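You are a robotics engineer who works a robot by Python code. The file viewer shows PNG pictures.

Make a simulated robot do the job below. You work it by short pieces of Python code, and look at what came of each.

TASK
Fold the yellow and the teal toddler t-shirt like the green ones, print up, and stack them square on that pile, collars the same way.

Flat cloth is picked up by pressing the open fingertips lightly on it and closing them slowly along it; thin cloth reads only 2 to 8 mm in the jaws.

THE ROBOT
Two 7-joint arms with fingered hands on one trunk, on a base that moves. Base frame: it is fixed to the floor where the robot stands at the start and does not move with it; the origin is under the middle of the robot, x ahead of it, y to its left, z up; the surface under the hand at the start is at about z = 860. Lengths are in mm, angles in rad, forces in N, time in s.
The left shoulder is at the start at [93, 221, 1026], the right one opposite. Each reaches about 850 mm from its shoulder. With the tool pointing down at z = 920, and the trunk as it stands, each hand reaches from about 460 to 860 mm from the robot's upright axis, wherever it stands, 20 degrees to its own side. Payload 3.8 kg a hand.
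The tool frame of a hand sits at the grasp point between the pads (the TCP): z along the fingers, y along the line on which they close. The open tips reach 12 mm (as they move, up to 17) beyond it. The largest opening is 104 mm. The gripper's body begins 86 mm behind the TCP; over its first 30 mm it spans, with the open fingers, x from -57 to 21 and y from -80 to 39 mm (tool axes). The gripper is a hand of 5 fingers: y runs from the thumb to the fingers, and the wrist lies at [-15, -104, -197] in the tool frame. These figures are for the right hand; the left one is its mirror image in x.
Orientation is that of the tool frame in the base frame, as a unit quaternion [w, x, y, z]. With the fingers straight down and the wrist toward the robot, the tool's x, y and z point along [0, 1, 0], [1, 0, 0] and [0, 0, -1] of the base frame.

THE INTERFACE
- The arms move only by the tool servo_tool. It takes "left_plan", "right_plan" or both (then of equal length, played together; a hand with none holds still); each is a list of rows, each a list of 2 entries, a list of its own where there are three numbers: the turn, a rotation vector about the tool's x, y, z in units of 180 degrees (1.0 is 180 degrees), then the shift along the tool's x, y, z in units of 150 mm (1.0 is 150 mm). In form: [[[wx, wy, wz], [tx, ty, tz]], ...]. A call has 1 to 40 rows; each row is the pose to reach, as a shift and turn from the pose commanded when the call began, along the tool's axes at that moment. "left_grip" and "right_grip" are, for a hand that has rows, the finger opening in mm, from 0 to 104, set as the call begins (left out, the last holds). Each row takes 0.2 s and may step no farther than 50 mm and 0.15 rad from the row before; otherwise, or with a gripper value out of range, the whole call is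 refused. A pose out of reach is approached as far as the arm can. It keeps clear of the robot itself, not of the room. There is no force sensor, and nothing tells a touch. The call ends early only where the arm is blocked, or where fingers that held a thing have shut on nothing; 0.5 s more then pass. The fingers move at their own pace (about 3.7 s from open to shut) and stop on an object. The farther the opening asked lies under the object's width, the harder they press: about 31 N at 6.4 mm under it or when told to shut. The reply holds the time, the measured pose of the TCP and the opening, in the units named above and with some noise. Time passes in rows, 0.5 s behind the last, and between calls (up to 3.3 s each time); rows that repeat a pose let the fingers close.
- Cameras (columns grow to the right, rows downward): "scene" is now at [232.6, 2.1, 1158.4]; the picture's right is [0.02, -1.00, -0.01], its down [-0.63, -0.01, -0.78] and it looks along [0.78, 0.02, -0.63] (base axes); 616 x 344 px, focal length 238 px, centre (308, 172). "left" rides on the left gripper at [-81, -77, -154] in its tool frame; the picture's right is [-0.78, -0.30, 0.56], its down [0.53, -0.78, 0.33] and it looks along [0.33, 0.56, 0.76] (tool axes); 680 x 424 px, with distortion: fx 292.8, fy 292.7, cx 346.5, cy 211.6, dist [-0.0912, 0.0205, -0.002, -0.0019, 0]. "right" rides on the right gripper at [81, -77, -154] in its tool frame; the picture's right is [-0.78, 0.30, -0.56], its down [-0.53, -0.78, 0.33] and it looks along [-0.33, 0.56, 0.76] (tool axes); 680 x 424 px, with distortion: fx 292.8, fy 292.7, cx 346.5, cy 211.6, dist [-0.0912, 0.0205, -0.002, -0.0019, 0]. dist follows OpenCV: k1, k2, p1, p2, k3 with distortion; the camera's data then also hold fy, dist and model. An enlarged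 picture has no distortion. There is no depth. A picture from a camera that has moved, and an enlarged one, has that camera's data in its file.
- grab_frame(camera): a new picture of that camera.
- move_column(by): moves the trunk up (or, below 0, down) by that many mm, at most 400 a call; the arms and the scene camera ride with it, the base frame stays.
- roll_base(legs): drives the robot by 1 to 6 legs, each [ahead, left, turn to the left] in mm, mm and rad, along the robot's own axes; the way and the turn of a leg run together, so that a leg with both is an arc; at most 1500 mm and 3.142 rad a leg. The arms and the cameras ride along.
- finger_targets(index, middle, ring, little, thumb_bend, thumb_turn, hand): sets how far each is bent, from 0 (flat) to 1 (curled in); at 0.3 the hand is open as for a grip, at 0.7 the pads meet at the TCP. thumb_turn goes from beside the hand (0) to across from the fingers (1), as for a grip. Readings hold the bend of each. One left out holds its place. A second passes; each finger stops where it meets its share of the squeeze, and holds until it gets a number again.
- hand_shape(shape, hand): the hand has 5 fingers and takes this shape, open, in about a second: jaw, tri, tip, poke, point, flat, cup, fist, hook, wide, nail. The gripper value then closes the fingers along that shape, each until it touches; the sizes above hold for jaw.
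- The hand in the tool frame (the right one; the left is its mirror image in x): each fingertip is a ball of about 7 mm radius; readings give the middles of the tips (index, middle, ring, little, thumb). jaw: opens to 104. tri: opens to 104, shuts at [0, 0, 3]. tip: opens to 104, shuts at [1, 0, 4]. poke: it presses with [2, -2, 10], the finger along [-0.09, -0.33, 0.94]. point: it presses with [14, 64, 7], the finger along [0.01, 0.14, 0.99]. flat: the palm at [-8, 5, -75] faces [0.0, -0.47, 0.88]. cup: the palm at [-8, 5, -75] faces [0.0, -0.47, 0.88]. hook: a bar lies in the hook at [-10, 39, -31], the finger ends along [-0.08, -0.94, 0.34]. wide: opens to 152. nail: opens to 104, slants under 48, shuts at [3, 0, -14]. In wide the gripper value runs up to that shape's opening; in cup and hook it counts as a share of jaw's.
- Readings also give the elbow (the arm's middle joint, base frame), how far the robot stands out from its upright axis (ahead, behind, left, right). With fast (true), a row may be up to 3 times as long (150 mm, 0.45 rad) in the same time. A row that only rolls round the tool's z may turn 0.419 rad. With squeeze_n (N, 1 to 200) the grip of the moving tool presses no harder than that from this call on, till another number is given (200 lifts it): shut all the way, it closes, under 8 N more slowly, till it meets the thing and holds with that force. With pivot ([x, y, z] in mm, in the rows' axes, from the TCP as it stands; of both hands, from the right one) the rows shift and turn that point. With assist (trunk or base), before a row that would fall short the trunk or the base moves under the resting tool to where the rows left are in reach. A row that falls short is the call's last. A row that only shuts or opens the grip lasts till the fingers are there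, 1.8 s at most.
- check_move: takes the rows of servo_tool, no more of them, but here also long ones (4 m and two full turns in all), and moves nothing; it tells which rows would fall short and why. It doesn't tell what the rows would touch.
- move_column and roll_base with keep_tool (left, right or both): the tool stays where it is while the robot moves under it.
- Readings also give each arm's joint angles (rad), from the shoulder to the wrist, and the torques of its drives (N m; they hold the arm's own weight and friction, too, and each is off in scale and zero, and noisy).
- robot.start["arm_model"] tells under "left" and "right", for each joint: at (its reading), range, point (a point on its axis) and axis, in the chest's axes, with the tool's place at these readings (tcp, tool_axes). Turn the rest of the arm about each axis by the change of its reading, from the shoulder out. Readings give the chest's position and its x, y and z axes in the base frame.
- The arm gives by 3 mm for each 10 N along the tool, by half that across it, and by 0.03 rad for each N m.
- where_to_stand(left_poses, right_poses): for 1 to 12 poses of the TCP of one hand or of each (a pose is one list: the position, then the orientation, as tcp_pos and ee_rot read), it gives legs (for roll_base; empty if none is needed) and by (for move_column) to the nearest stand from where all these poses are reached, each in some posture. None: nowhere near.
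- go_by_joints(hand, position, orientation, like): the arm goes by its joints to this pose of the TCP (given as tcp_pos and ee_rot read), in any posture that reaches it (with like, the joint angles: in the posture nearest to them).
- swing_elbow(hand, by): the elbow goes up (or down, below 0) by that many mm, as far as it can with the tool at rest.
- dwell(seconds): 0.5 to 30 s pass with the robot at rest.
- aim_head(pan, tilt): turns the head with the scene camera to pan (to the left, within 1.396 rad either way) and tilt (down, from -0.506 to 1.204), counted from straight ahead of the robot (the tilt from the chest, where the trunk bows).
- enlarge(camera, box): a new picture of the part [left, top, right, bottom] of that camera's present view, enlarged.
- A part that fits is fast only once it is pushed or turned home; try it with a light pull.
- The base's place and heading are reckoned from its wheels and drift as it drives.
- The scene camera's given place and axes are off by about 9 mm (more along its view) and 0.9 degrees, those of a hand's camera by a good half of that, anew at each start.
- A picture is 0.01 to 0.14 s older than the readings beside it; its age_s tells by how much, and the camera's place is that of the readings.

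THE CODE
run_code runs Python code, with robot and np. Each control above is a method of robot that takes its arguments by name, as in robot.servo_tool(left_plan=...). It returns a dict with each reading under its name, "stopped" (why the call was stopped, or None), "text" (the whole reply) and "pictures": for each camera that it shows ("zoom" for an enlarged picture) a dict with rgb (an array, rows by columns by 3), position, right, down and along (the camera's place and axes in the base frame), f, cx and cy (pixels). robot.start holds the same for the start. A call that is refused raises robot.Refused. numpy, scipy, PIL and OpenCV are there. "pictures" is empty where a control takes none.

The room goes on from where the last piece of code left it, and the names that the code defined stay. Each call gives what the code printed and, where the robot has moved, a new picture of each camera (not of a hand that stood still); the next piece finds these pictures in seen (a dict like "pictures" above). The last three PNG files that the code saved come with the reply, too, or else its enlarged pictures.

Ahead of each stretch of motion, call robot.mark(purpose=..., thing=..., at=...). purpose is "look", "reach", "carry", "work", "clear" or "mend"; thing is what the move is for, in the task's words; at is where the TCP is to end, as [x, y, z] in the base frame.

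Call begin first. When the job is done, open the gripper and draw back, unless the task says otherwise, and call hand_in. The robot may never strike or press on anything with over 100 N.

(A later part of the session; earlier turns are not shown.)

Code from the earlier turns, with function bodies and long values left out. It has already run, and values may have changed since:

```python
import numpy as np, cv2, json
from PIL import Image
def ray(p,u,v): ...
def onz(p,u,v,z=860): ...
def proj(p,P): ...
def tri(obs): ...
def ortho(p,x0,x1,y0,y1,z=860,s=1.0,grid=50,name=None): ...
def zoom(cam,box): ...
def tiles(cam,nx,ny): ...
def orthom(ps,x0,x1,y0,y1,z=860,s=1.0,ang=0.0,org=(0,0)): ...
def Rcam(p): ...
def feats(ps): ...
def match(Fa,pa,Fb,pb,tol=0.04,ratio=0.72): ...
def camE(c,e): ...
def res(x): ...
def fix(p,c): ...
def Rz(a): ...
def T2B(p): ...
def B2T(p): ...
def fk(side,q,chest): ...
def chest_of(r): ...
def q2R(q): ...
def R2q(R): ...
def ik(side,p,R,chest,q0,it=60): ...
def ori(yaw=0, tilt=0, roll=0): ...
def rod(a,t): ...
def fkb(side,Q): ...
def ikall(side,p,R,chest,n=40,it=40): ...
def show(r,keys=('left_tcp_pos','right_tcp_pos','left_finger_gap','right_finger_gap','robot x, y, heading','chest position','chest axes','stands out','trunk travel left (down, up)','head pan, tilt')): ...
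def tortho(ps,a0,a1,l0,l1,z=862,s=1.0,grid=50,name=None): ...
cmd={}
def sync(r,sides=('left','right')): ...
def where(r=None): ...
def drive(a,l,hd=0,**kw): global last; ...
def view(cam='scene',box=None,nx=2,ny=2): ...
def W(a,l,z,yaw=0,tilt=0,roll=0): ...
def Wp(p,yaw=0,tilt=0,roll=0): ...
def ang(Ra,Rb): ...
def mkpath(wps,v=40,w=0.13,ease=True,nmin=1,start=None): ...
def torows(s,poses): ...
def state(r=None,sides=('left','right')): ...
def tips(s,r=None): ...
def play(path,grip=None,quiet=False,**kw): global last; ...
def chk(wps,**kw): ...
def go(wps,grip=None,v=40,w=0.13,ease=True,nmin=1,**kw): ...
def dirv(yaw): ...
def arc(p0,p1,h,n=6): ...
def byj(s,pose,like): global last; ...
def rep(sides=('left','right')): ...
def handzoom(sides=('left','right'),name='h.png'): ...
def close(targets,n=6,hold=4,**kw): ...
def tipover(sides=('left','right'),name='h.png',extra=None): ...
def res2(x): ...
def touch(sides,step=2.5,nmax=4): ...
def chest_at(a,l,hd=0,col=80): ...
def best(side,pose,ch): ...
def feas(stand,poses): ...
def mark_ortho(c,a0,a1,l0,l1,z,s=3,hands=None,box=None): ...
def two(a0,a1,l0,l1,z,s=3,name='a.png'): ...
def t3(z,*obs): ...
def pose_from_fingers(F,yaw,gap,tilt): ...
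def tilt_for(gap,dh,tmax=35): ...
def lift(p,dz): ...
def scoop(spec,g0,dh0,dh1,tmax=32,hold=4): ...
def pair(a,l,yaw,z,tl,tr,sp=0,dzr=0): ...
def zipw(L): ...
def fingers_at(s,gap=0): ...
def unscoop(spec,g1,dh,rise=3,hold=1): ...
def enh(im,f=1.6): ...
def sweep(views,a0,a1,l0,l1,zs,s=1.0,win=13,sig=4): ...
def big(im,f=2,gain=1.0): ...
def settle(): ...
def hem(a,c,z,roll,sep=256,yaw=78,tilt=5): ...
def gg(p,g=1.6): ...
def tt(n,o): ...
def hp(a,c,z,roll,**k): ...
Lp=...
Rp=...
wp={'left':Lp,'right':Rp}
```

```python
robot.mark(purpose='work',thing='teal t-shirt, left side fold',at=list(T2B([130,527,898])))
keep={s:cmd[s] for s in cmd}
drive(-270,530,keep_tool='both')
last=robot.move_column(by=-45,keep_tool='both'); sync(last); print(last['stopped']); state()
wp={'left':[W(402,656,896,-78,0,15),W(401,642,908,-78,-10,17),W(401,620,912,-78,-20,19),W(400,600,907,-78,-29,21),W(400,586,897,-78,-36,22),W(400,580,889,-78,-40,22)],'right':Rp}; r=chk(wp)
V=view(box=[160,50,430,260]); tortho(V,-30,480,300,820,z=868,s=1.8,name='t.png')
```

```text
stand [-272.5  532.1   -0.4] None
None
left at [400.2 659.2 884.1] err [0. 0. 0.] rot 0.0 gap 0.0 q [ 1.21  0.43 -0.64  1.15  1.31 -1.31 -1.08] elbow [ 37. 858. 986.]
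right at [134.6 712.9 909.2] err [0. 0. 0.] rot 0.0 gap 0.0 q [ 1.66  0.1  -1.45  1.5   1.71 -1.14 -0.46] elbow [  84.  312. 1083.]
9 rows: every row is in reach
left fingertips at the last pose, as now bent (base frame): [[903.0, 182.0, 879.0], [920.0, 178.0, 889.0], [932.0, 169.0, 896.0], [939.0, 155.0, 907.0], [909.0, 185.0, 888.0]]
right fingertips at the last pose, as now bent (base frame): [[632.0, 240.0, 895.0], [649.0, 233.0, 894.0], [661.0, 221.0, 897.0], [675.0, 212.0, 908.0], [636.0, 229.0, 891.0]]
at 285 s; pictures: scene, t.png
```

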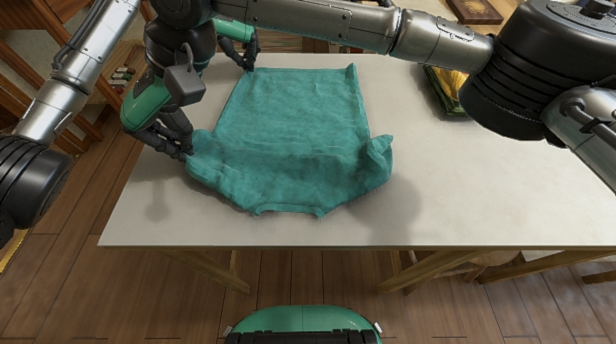

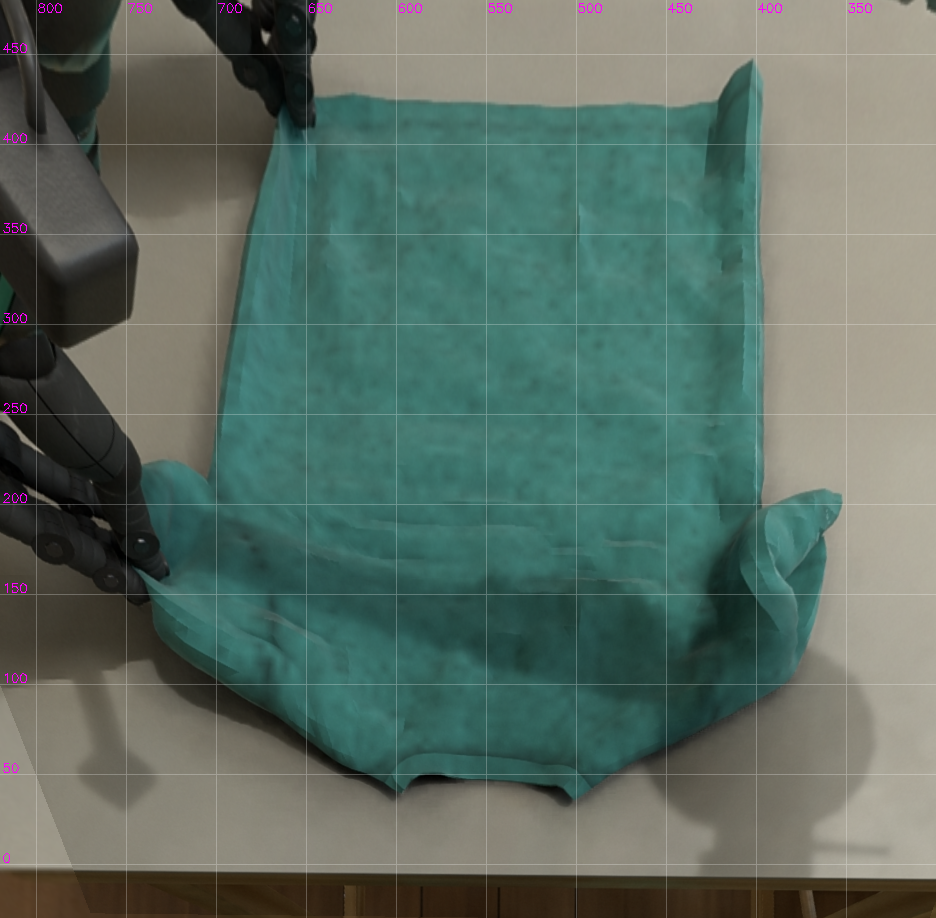

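```python
go(wp,v=16,w=0.09)
V=view(box=[160,50,430,260]); tortho(V,-30,480,300,820,z=870,s=1.8,name='t.png')
```

```text
left at [400.5 579.2 888.5] err [ 0.5 -0.8 -0.5] rot 0.001 gap 0.0 q [ 1.6  -0.04 -1.18  0.71  0.92 -1.52 -0.92] elbow [  81.  714. 1071.]
right at [130.6 526.4 897. ] err [ 0.6 -0.6 -1. ] rot 0.002 gap 0.0 q [ 1.11  1.02 -1.14  2.1   2.05 -0.69 -0.93] elbow [ -62.   76. 1011.]
at 288 s; pictures: scene, right, left, t.png
```

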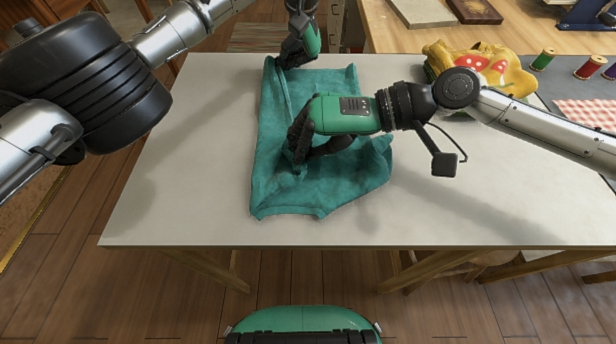

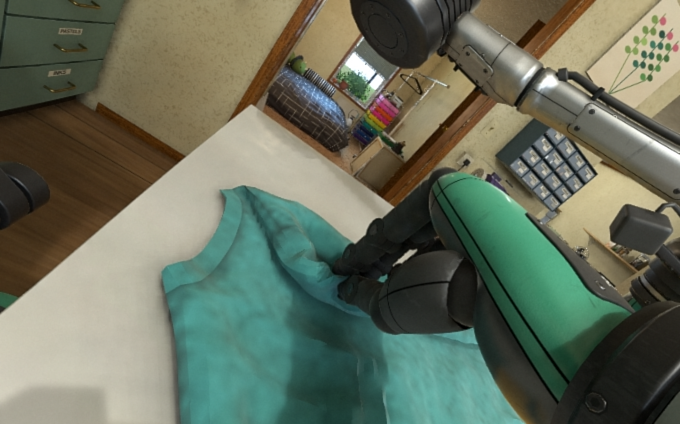

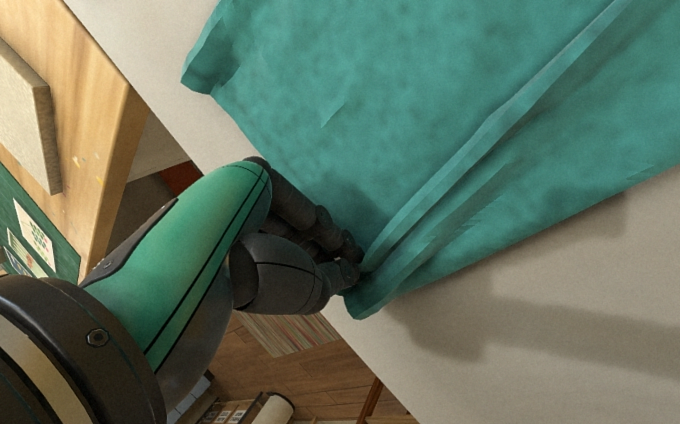

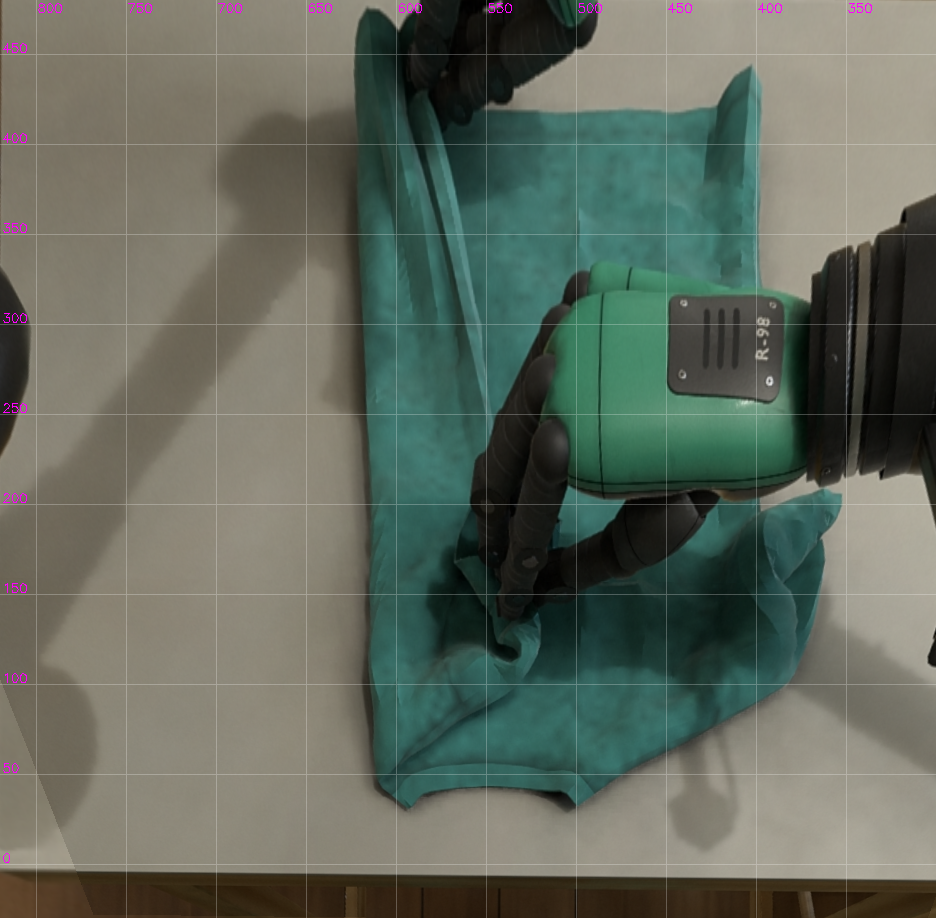

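```python
a=zoom('scene',[235,110,345,225]); Image.fromarray(np.clip(a['rgb']*1.7,0,255).astype(np.uint8)).save('s.png')
a=zoom('right',[200,165,430,360]); Image.fromarray(np.clip(a['rgb']*1.6,0,255).astype(np.uint8)).save('r.png')
a=zoom('left',[290,160,520,340]); Image.fromarray(np.clip(a['rgb']*1.6,0,255).astype(np.uint8)).save('l.png')
rep()
```

```text
left [0.67, 0.71, 0.72, 0.72, 0.7, 1.0] [17.83, 0.15, 4.81, 2.61, -0.27, 0.32, 0.01]
[[395.6, 579.1, 879.7], [413.4, 581.1, 888.4], [401.5, 584.3, 889.2]]
right [0.7, 0.71, 0.72, 0.72, 0.7, 1.0] [10.19, 5.08, 9.59, 4.91, 0.68, 0.78, 0.11]
[[123.9, 530.1, 894.6], [141.6, 530.1, 893.6], [131.3, 521.6, 891.0]]
at 288 s; pictures: s.png, r.png, l.png
```

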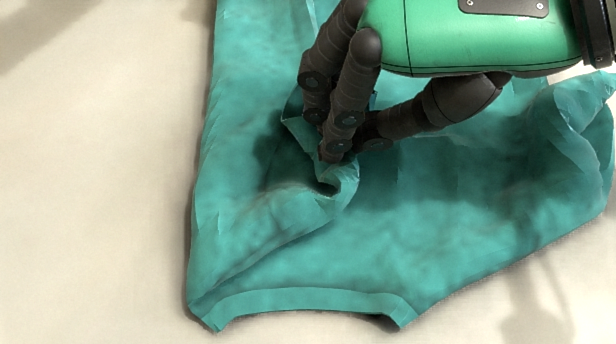

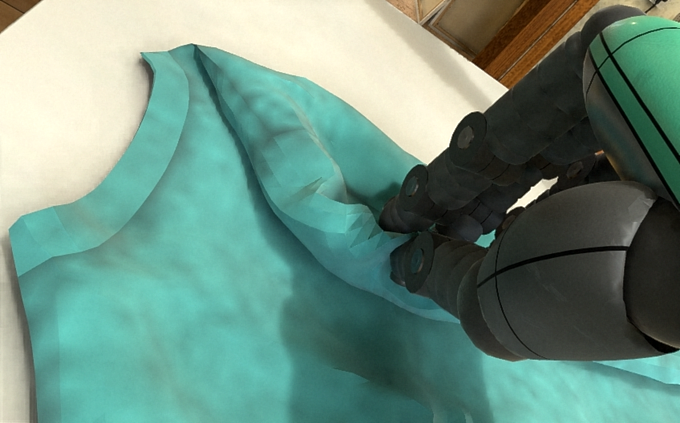

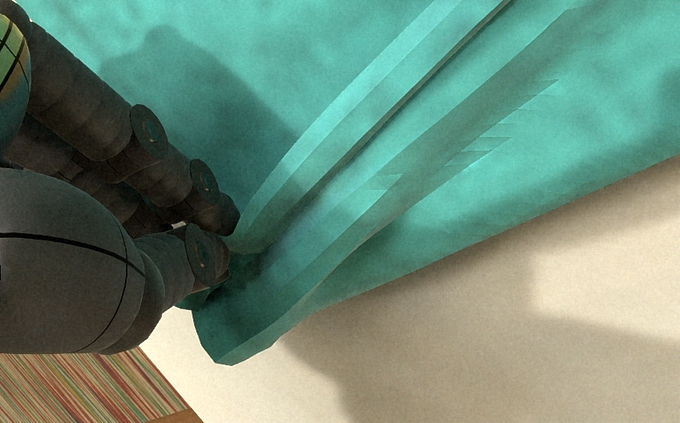

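```python
robot.mark(purpose='work',thing='teal t-shirt, left side fold',at=list(T2B([128,551,895])))
go({'right':[W(131,548,918,90,28,0),W(130,566,922,90,28,0),W(128,560,905,88,32,0),W(127,551,894,88,34,0)]},v=12,w=0.09)
V=view(box=[200,50,400,240]); tortho(V,0,480,330,680,z=870,s=1.9,name='t.png')
```

```text
right at [127.8 550.5 892.9] err [ 0.8 -0.5 -1.1] rot 0.003 gap 0.0 q [ 1.04  0.96 -1.11  2.09  2.05 -0.64 -0.97] elbow [-57.  87. 992.]
at 291 s; pictures: scene, right, t.png
```

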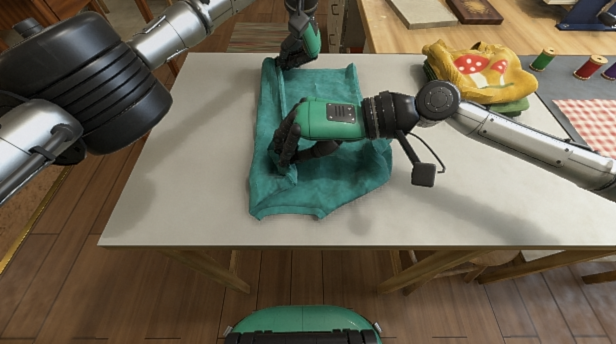

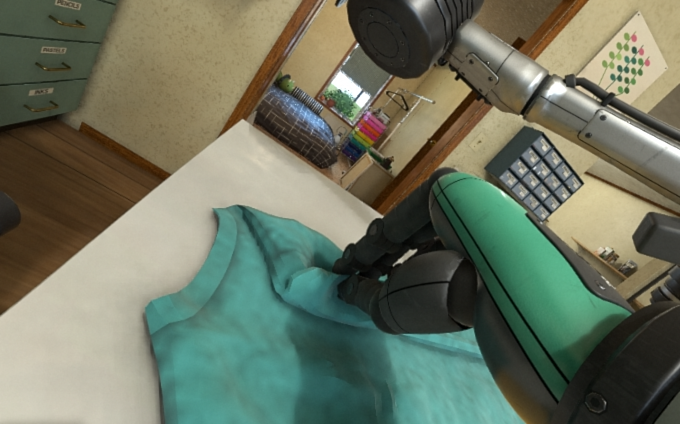

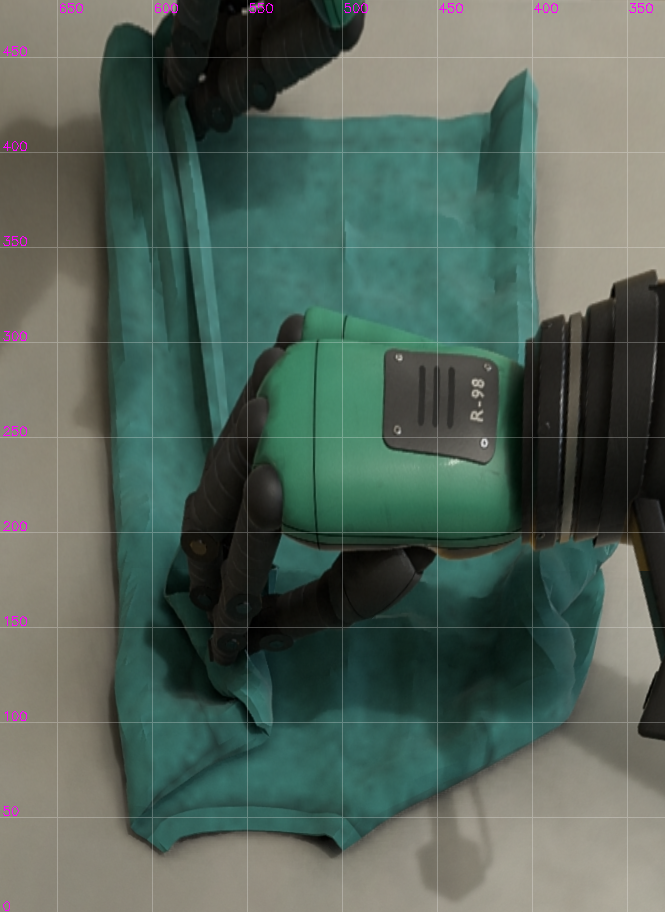

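```python
robot.mark(purpose='clear',thing='teal t-shirt',at=list(T2B([128,520,905])))
wp={'left':[W(400,570,888,-78,-40,22)],'right':[W(127,549,891,88,34,0)]}
go(wp,v=8,quiet=True,ease=False)
wp={'left':[W(399,562,895,-78,-36,22),W(398,552,897,-78,-28,22)],'right':[W(127,543,896,88,28,0),W(128,531,894,88,16,0)]}
r=chk(wp)
if 'every row' in r['text']: go(wp,grip=28,v=4,w=0.06,ease=False,nmin=6)
rep()
V=view(box=[200,50,400,240]); tortho(V,0,480,330,680,z=870,s=1.9,name='t.png')
```

```text
4 rows: every row is in reach
left fingertips at the last pose, as now bent (base frame): [[890.0, 155.0, 887.0], [907.0, 152.0, 895.0], [919.0, 146.0, 905.0], [927.0, 135.0, 919.0], [898.0, 160.0, 896.0]]
right fingertips at the last pose, as now bent (base frame): [[632.0, 243.0, 890.0], [648.0, 236.0, 889.0], [661.0, 226.0, 893.0], [676.0, 219.0, 905.0], [635.0, 232.0, 888.0]]
left at [399.  552.1 896.1] err [ 1.   0.1 -0.9] rot 0.001 gap 29.4 q [ 1.61  0.08 -1.23  0.89  1.09 -1.4  -0.81] elbow [  83.  748. 1071.]
right at [129.  531.  893.1] err [ 1.   0.  -0.9] rot 0.004 gap 29.4 q [ 1.32  0.94 -1.26  2.12  1.77 -0.83 -0.56] elbow [ -27.   92. 1032.]
left [0.59, 0.59, 0.59, 0.59, 0.58, 1.0] [17.52, -0.57, 6.08, 1.96, -0.1, 0.44, 0.01]
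[[398.4, 536.1, 880.5], [414.4, 536.0, 887.2], [395.1, 573.4, 904.7]]
right [0.59, 0.59, 0.59, 0.59, 0.58, 1.0] [10.29, 3.23, 10.14, 3.21, 0.61, 1.04, -0.07]
[[124.1, 552.5, 894.4], [141.6, 551.5, 895.3], [128.2, 511.3, 883.6]]
at 294 s; pictures: scene, right, left, t.png
```

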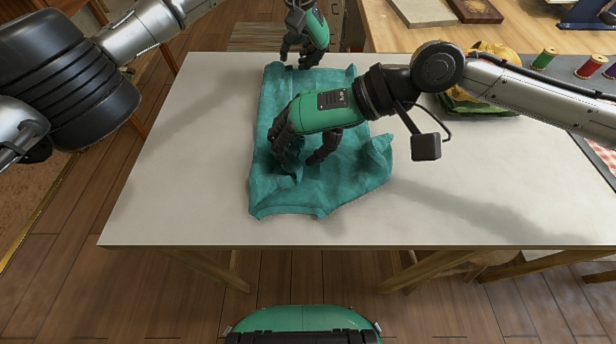

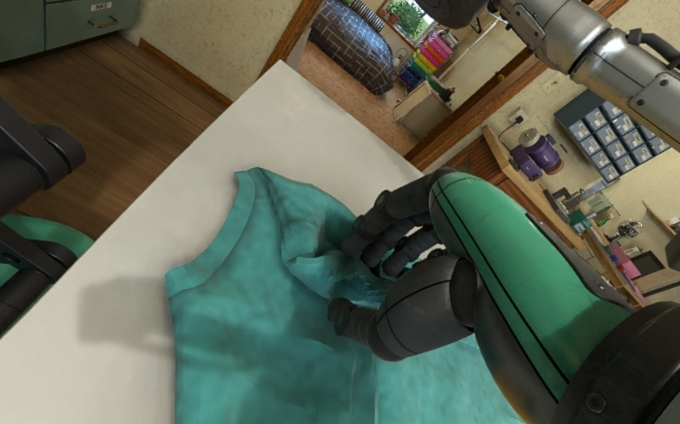

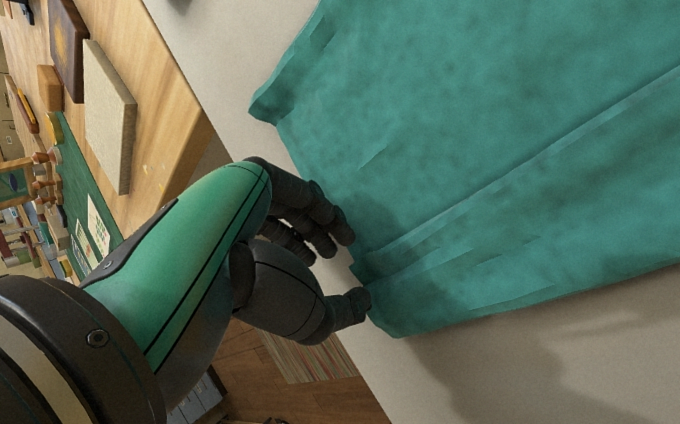

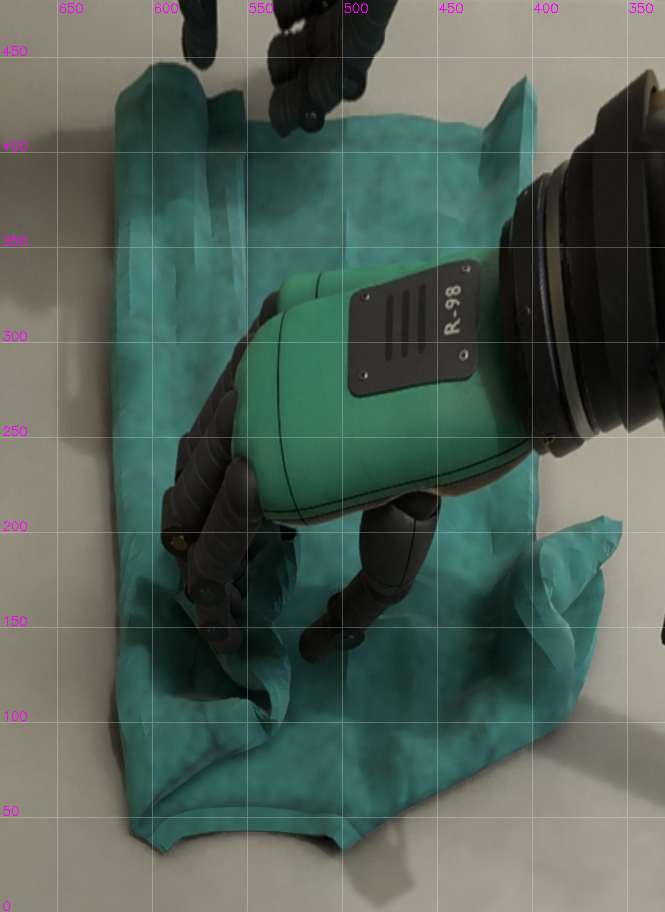

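```python
zs=fix(zoom('scene',[245,120,335,200]),'scene'); Image.fromarray(np.clip(zs['rgb']*2.2,0,255).astype(np.uint8)).save('s.png')
zr=fix(zoom('right',[260,200,430,330]),'right'); Image.fromarray(np.clip(zr['rgb']*1.8,0,255).astype(np.uint8)).save('r.png')
```

```text
at 294 s; pictures: s.png, r.png
```

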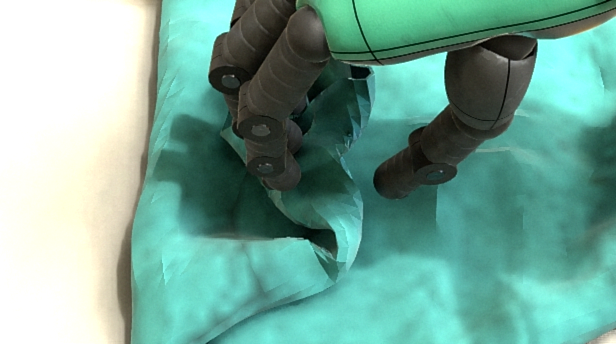

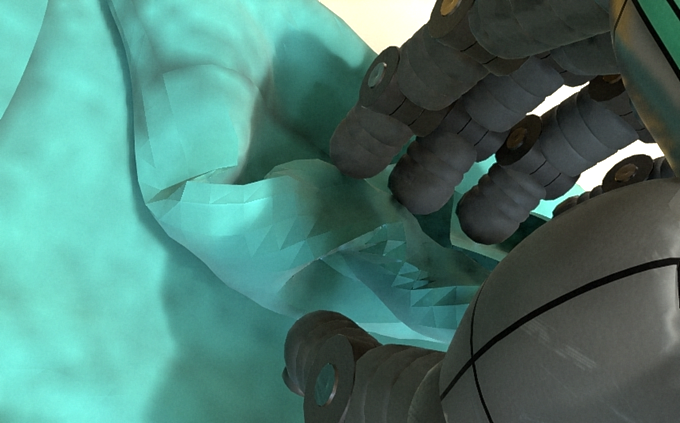

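```python
robot.mark(purpose='reach',thing='teal t-shirt, right hem corner and sleeve',at=list(T2B([135,395,950])))
wp={'left':[W(396,556,935,-78,-18,19),W(295,605,965,-85,-6,8),W(175,520,968,-95,-4,0),W(135,395,950,-100,-4,0)],
    'right':[W(130,522,935,88,10,0),W(235,395,968,84,5,-5),W(360,398,952,82,5,-10),W(391,406,925,82,5,-12)]}
r=chk(wp)
if 'every row' in r['text']: go(wp,grip={'left':40,'right':36},v=32)
V=view(box=[200,50,420,240]); tortho(V,0,480,300,680,z=870,s=1.9,name='t.png')
```

```text
15 rows: every row is in reach
left fingertips at the last pose, as now bent (base frame): [[576.0, 95.0, 943.0], [590.0, 86.0, 943.0], [603.0, 77.0, 947.0], [615.0, 66.0, 959.0], [604.0, 129.0, 948.0]]
right fingertips at the last pose, as now bent (base frame): [[839.0, 44.0, 921.0], [854.0, 35.0, 924.0], [867.0, 26.0, 932.0], [878.0, 21.0, 947.0], [823.0, 4.0, 919.0]]
left at [135.4 394.3 948.5] err [ 0.4 -0.7 -1.5] rot 0.006 gap 39.5 q [ 1.42  0.14 -1.09  1.65  1.45 -1.48 -0.36] elbow [  73.  768. 1023.]
right at [391.9 405.2 924.2] err [ 0.9 -0.8 -0.8] rot 0.004 gap 36.4 q [ 1.55  0.59 -1.17  1.11  1.81 -1.18 -1.1 ] elbow [  45.  171. 1065.]
at 297 s; pictures: scene, right, left, t.png
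```

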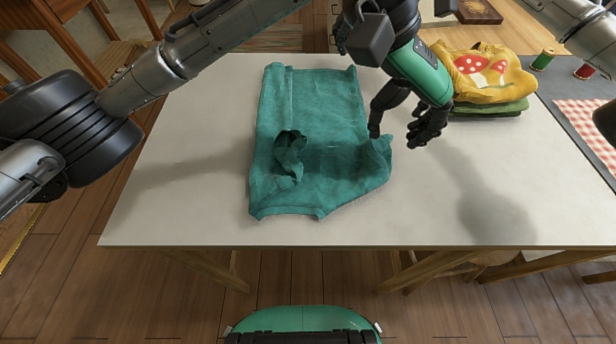

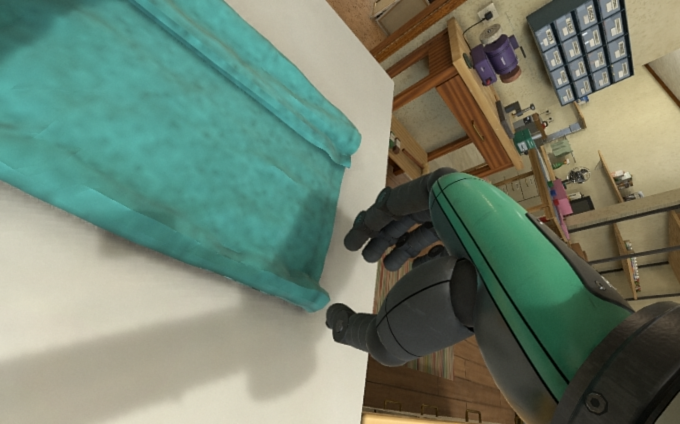

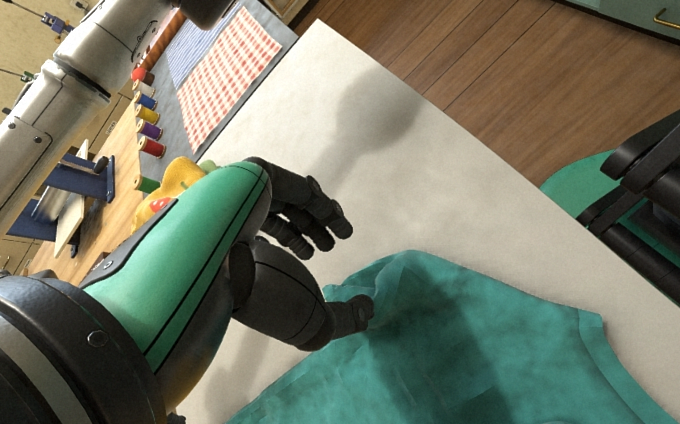

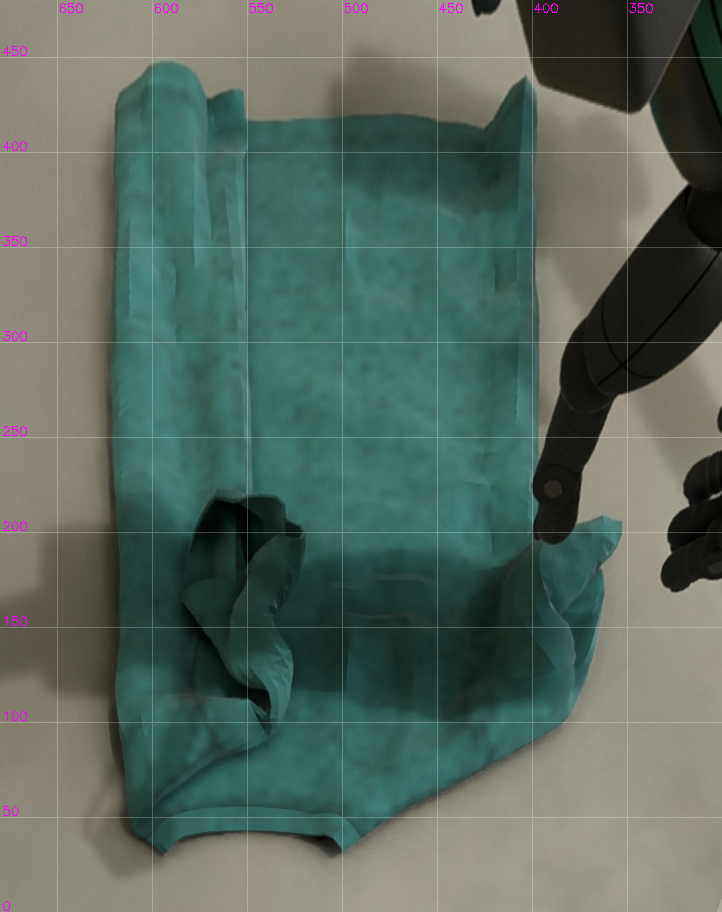

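```python
zs=fix(zoom('scene',[250,120,330,200]),'scene'); Image.fromarray(np.clip(zs['rgb']*2.4,0,255).astype(np.uint8)).save('s.png')
zl=fix(zoom('left',[300,230,480,380]),'left'); Image.fromarray(np.clip(zl['rgb']*2.0,0,255).astype(np.uint8)).save('l.png')
zs2=fix(zoom('scene',[335,120,415,200]),'scene'); Image.fromarray(np.clip(zs2['rgb']*2.2,0,255).astype(np.uint8)).save('s2.png')
```

```text
at 297 s; pictures: s.png, l.png, s2.png
```

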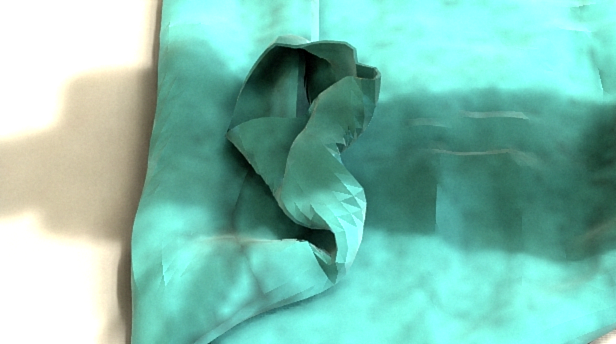

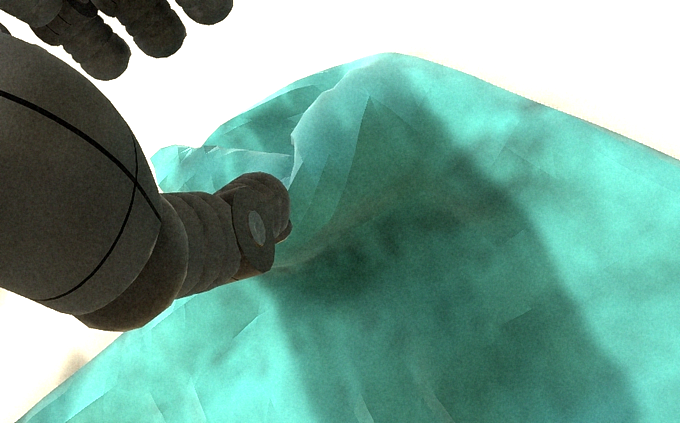

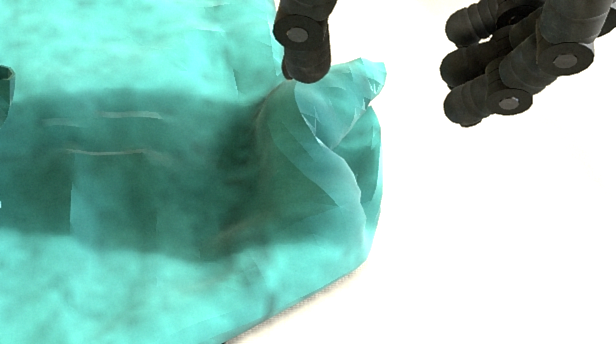

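```python
robot.mark(purpose='work',thing='teal t-shirt, smooth the left sleeve',at=list(T2B([150,600,830])))
last=robot.hand_shape(shape='flat',hand='left')
print(last['left_fingertips'],last['left_bend'],last['left_finger_gap'])
print(np.round(tips('left'),1))
F=np.array(last['left_fingertips'])
for t in (15,20,24,28):
    R=ori(-90,t,0); print(t,np.round(F@R.T),'palm',np.round(R@[8,5,-75]),'cam',np.round(R@[-81,-77,-154]),'wrist',np.round(R@[15,-104,-197]))
```

```text
[[-11.1, 90.8, -18.7], [10.8, 98.7, -13.2], [32.2, 89.9, -15.9], [53.8, 71.7, -31.4], [-47.5, 52.7, -44.8]] [0.05, 0.05, 0.07, 0.09, 0.33, 0.13] 95.9
[[108.8 306.3 961. ]
 [129.1 295.2 954.8]
 [151.7 299.9 958. ]
 [176.  312.9 974.6]
 [ 79.4 348.2 989.9]]
15 [[-11. -83.  42.]
 [ 11. -92.  38.]
 [ 32. -83.  39.]
 [ 54. -61.  49.]
 [-47. -39.  57.]] palm [ 8. 15. 74.] cam [-81. 114. 129.] wrist [ 15. 151. 163.]
20 [[-11. -79.  49.]
 [ 11. -88.  46.]
 [ 32. -79.  46.]
 [ 54. -57.  54.]
 [-47. -34.  60.]] palm [ 8. 21. 72.] cam [-81. 125. 118.] wrist [ 15. 165. 150.]
24 [[-11. -75.  54.]
 [ 11. -85.  52.]
 [ 32. -76.  51.]
 [ 54. -53.  58.]
 [-48. -30.  62.]] palm [ 8. 26. 71.] cam [-81. 133. 109.] wrist [ 15. 175. 138.]
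28 [[-11. -71.  59.]
 [ 11. -81.  58.]
 [ 32. -72.  56.]
 [ 54. -49.  61.]
 [-48. -25.  64.]] palm [ 8. 31. 69.] cam [-81. 140. 100.] wrist [ 15. 184. 125.]
at 298 s; pictures: scene, left
```

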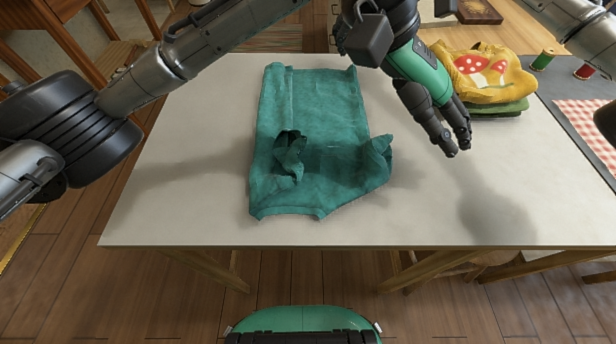

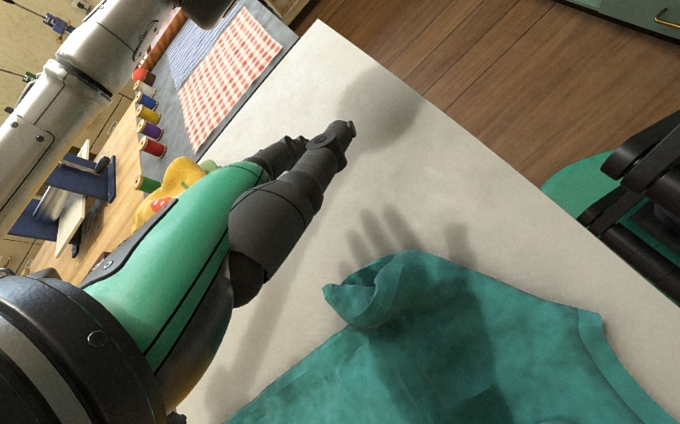

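```python
wp={'left':[W(136,480,915,-95,14,0),W(137,555,872,-90,28,0),W(137,585,842,-90,30,0),W(137,596,826,-90,30,0)]}
r=chk(wp)
if 'every row' in r['text']:
    go(wp,v=26,w=0.11); rep()
    touch(['left'],step=3,nmax=3); state(); rep()
```

```text
8 rows: every row is in reach
left fingertips at the last pose, as now bent (base frame): [[633.0, 235.0, 887.0], [650.0, 218.0, 886.0], [673.0, 218.0, 884.0], [702.0, 232.0, 887.0], [618.0, 291.0, 891.0]]
left at [137.7 596.3 825.1] err [ 0.7  0.3 -0.9] rot 0.005 gap 0.0 q [ 0.52  0.89 -0.58  1.96  1.94 -1.01 -1.18] elbow [-121.  970.  929.]
left [0.0, 0.0, 0.0, 0.0, 0.32, 0.0] [9.72, 4.81, 6.09, 4.69, 0.79, 0.43, 0.07]
[[125.3, 525.8, 894.6], [148.1, 514.9, 895.1], [96.5, 571.3, 893.3]]
right [0.56, 0.56, 0.56, 0.57, 0.55, 1.0] [16.31, 1.84, 10.3, 3.69, 0.69, 0.73, 0.02]
[[390.1, 431.7, 920.4], [406.5, 428.8, 924.7], [388.5, 379.9, 919.1]]
{'left': (2.5, 822.6, 9.01)}
{'left': (3.6, 819.0, 9.25)}
{'left': (2.7, 816.3, 8.66)}
left at [137.8 596.5 816.3] err [ 0.8  0.5 -0.7] rot 0.005 gap 0.0 q [ 0.51  0.88 -0.59  1.94  1.94 -1.01 -1.2 ] elbow [-122.  968.  927.]
right at [391.1 405.4 923.9] err [ 0.1 -0.6 -1.1] rot 0.004 gap 36.4 q [ 1.54  0.6  -1.17  1.12  1.81 -1.18 -1.1 ] elbow [  45.  169. 1064.]
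left [0.0, 0.0, 0.0, 0.0, 0.32, 0.0] [8.66, 4.73, 6.0, 4.23, 0.88, 0.36, 0.0]
[[125.6, 525.9, 885.8], [148.4, 515.0, 886.2], [96.7, 571.3, 884.4]]
right [0.56, 0.56, 0.56, 0.57, 0.55, 1.0] [16.8, 2.66, 10.11, 4.14, 0.69, 0.68, 0.03]
[[390.1, 431.7, 920.4], [406.5, 428.9, 924.7], [388.5, 380.0, 919.1]]
at 303 s; pictures: scene, left
```

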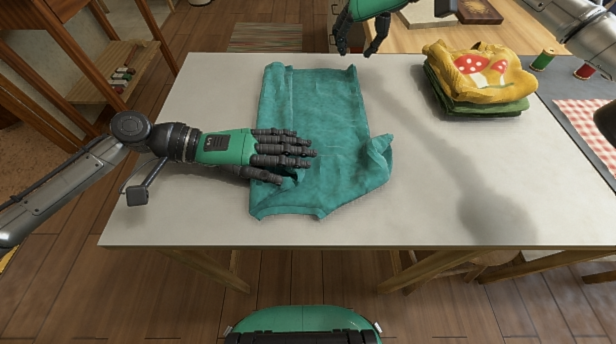

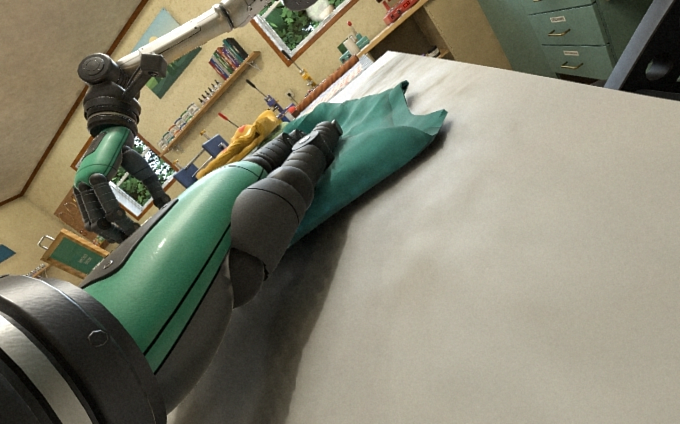

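```python
touch(['left'],step=3,nmax=2); state(sides=['left']); rep()
print(last['left_joint torques'])
robot.mark(purpose='reach',thing='teal t-shirt, right sleeve',at=list(T2B([135,400,945])))
wp={'left':[W(137,594,850,-90,29,0),W(136,520,905,-94,16,0),W(135,400,945,-102,-4,0)]}
r=chk(wp)
if 'every row' in r['text']: go(wp,v=30,w=0.11)
V=view(box=[200,50,420,240]); tortho(V,0,480,300,680,z=870,s=1.9,name='t.png')
zs=fix(zoom('scene',[250,120,330,200]),'scene'); Image.fromarray(np.clip(zs['rgb']*2.2,0,255).astype(np.uint8)).save('s.png')
```

```text
{'left': (2.5, 813.8, 8.75)}
{'left': (3.6, 810.2, 8.91)}
left at [137.9 596.4 810.2] err [ 0.9  0.4 -0.8] rot 0.005 gap 0.0 q [ 0.5   0.87 -0.59  1.93  1.94 -1.01 -1.21] elbow [-122.  966.  924.]
left [0.0, 0.0, 0.0, 0.0, 0.32, 0.0] [8.91, 4.62, 6.49, 4.18, 0.87, 0.46, 0.0]
[[125.5, 525.8, 879.7], [148.3, 514.9, 880.2], [96.7, 571.4, 878.4]]
right [0.56, 0.56, 0.56, 0.57, 0.55, 1.0] [16.9, 3.05, 10.07, 3.73, 0.77, 0.72, 0.09]
[[390.1, 431.7, 920.4], [406.5, 428.9, 924.7], [388.5, 380.0, 919.1]]
[8.91, 4.62, 6.49, 4.18, 0.87, 0.46, 0.0]
8 rows: every row is in reach
left fingertips at the last pose, as now bent (base frame): [[529.0, 41.0, 961.0], [543.0, 20.0, 955.0], [565.0, 14.0, 961.0], [595.0, 19.0, 974.0], [527.0, 89.0, 986.0]]
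left at [135.  399.5 943.6] err [ 0.  -0.5 -1.4] rot 0.009 gap 0.0 q [ 1.4   0.15 -1.08  1.65  1.46 -1.49 -0.4 ] elbow [  71.  771. 1019.]
at 309 s; pictures: scene, left, t.png, s.png
```

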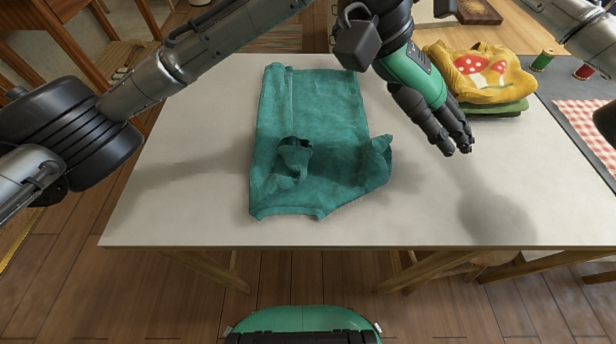

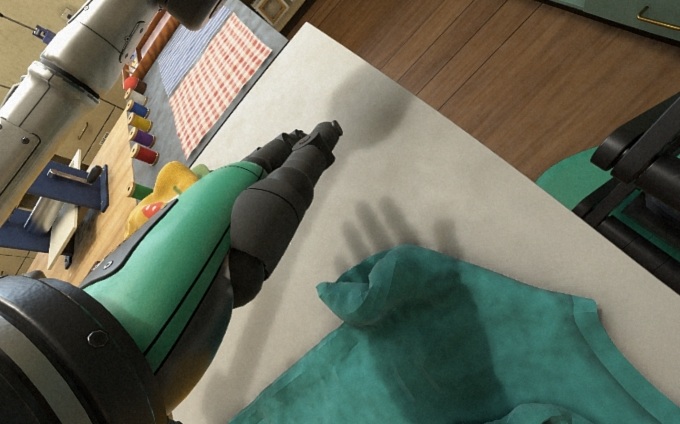

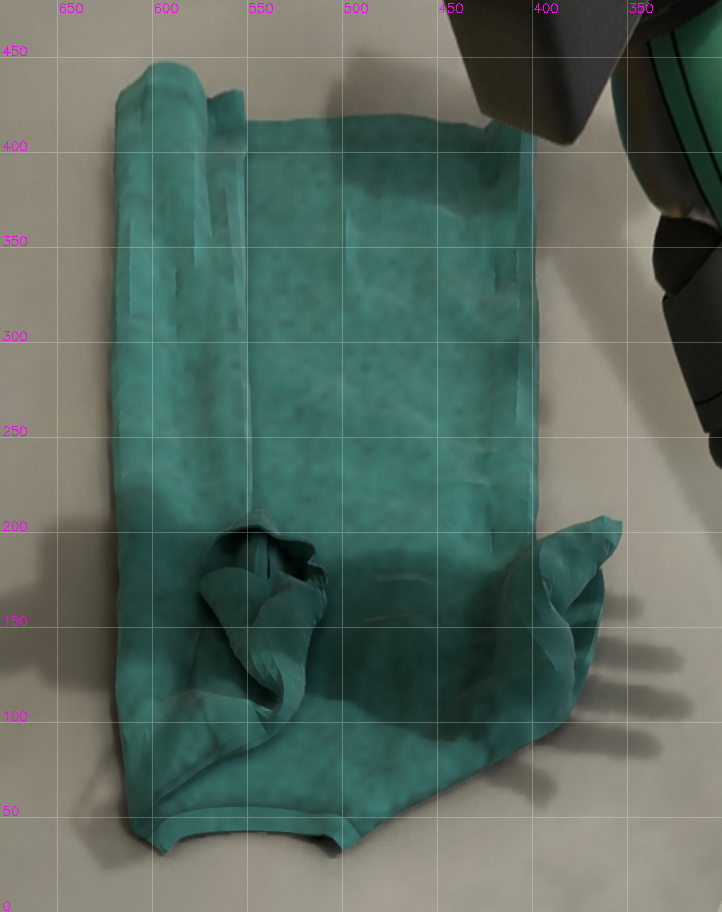

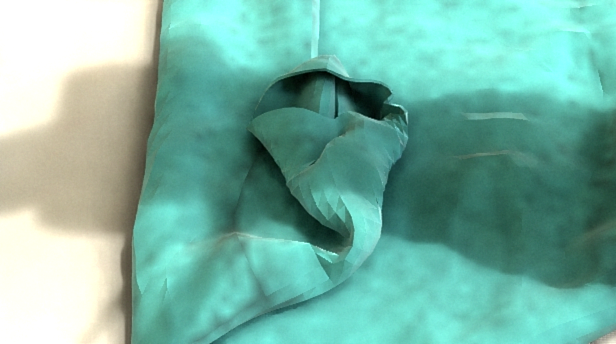

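```python
im1=mark_ortho('left',40,260,320,500,870,s=3.5,box=[280,230,520,400],hands=['right'])
Vs=view(box=[320,110,420,210]); im2=tortho(Vs,40,260,320,500,z=870,s=3.5)
Image.fromarray(np.clip(np.hstack([im1,im2])*1.8,0,255).astype(np.uint8)).save('a.png')
im3=mark_ortho('right',300,470,350,520,868,s=3.5,box=[190,190,400,360]); Image.fromarray(np.clip(im3*1.3,0,255).astype(np.uint8)).save('b.png')
zl=fix(zoom('left',[305,235,445,345]),'left'); Image.fromarray(np.clip(zl['rgb']*2.2,0,255).astype(np.uint8)).save('l.png')
```

```text
at 309 s; pictures: a.png, b.png, l.png
```

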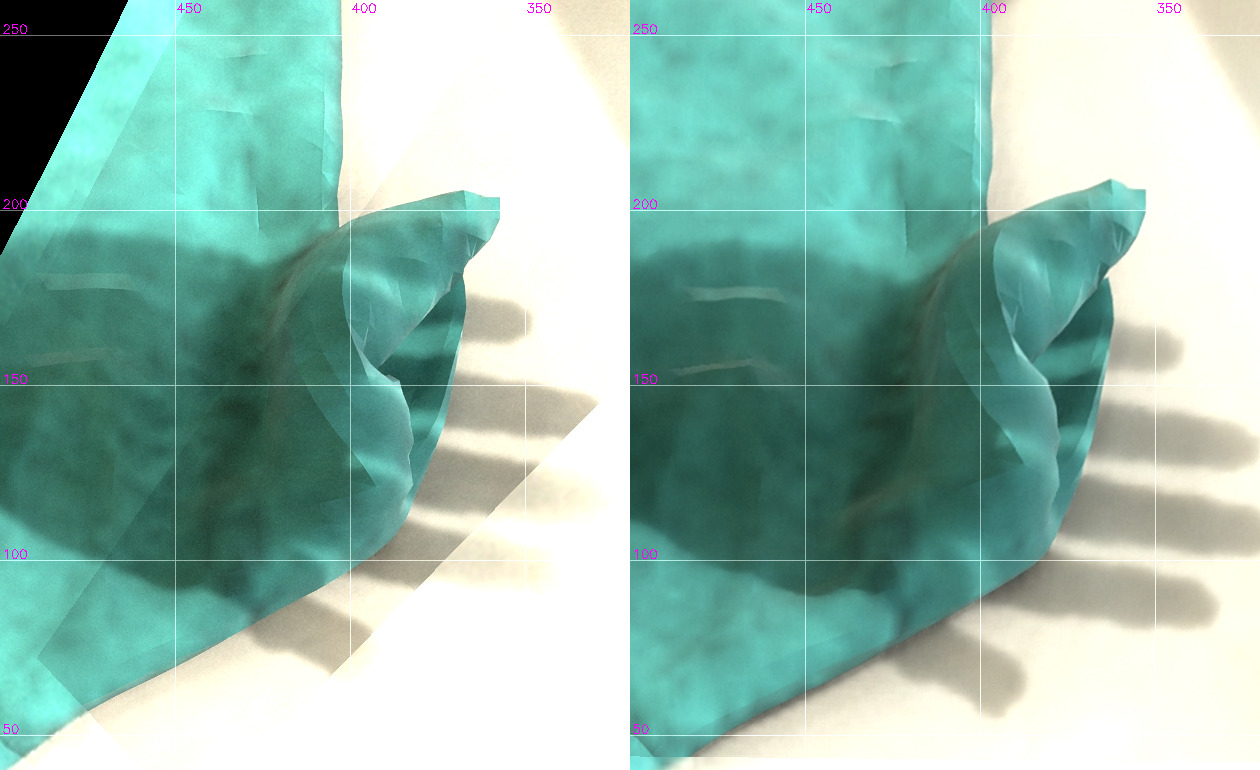

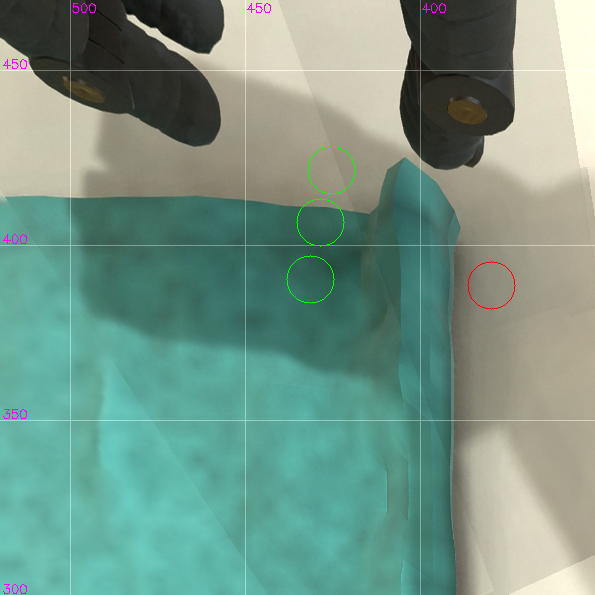

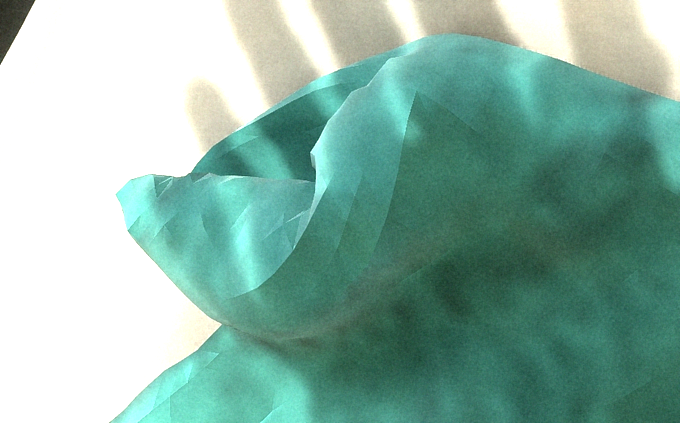

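```python
robot.mark(purpose='reach',thing='teal t-shirt, right hem corner and shoulder',at=list(T2B([120,396,872])))
last=robot.hand_shape(shape='jaw',hand='left'); print(last['left_finger_gap'],last['left_bend'])
wp={'left':[W(124,398,925,-106,-4,0),W(121,396,905,-110,-4,0)],'right':[W(388,404,910,83,5,-11),W(386,404,897,84,5,-10)]}
go(wp,grip={'left':36,'right':33},v=5,nmin=12)
rep()
two(60,200,340,460,870,s=3.5,name='a.png') if False else None
im1=mark_ortho('left',50,220,330,480,870,s=3.8,box=[280,200,520,400]); Image.fromarray(np.clip(im1*1.8,0,255).astype(np.uint8)).save('a.png')
```

```text
97.2 [0.31, 0.28, 0.25, 0.23, 0.32, 0.88]
left at [121.5 396.  903.4] err [ 0.5 -0.  -1.6] rot 0.004 gap 35.4 q [ 1.35  0.15 -1.14  1.64  1.48 -1.45 -0.55] elbow [  65.  771. 1003.]
right at [386.6 403.1 896. ] err [ 0.6 -0.9 -1. ] rot 0.007 gap 32.5 q [ 1.52  0.58 -1.19  1.07  1.84 -1.18 -1.16] elbow [  46.  173. 1056.]
left [0.56, 0.56, 0.56, 0.56, 0.56, 1.0] [13.12, -1.76, 7.13, 2.3, 0.33, 0.71, -0.08]
[[107.4, 374.0, 897.9], [122.8, 369.2, 897.6], [130.3, 420.9, 902.2]]
right [0.57, 0.57, 0.57, 0.57, 0.57, 1.0] [16.67, 1.93, 9.76, 3.46, 0.86, 0.56, -0.03]
[[383.4, 427.8, 892.6], [400.8, 425.5, 895.8], [384.2, 378.8, 891.1]]
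at 313 s; pictures: scene, right, left, a.png
```

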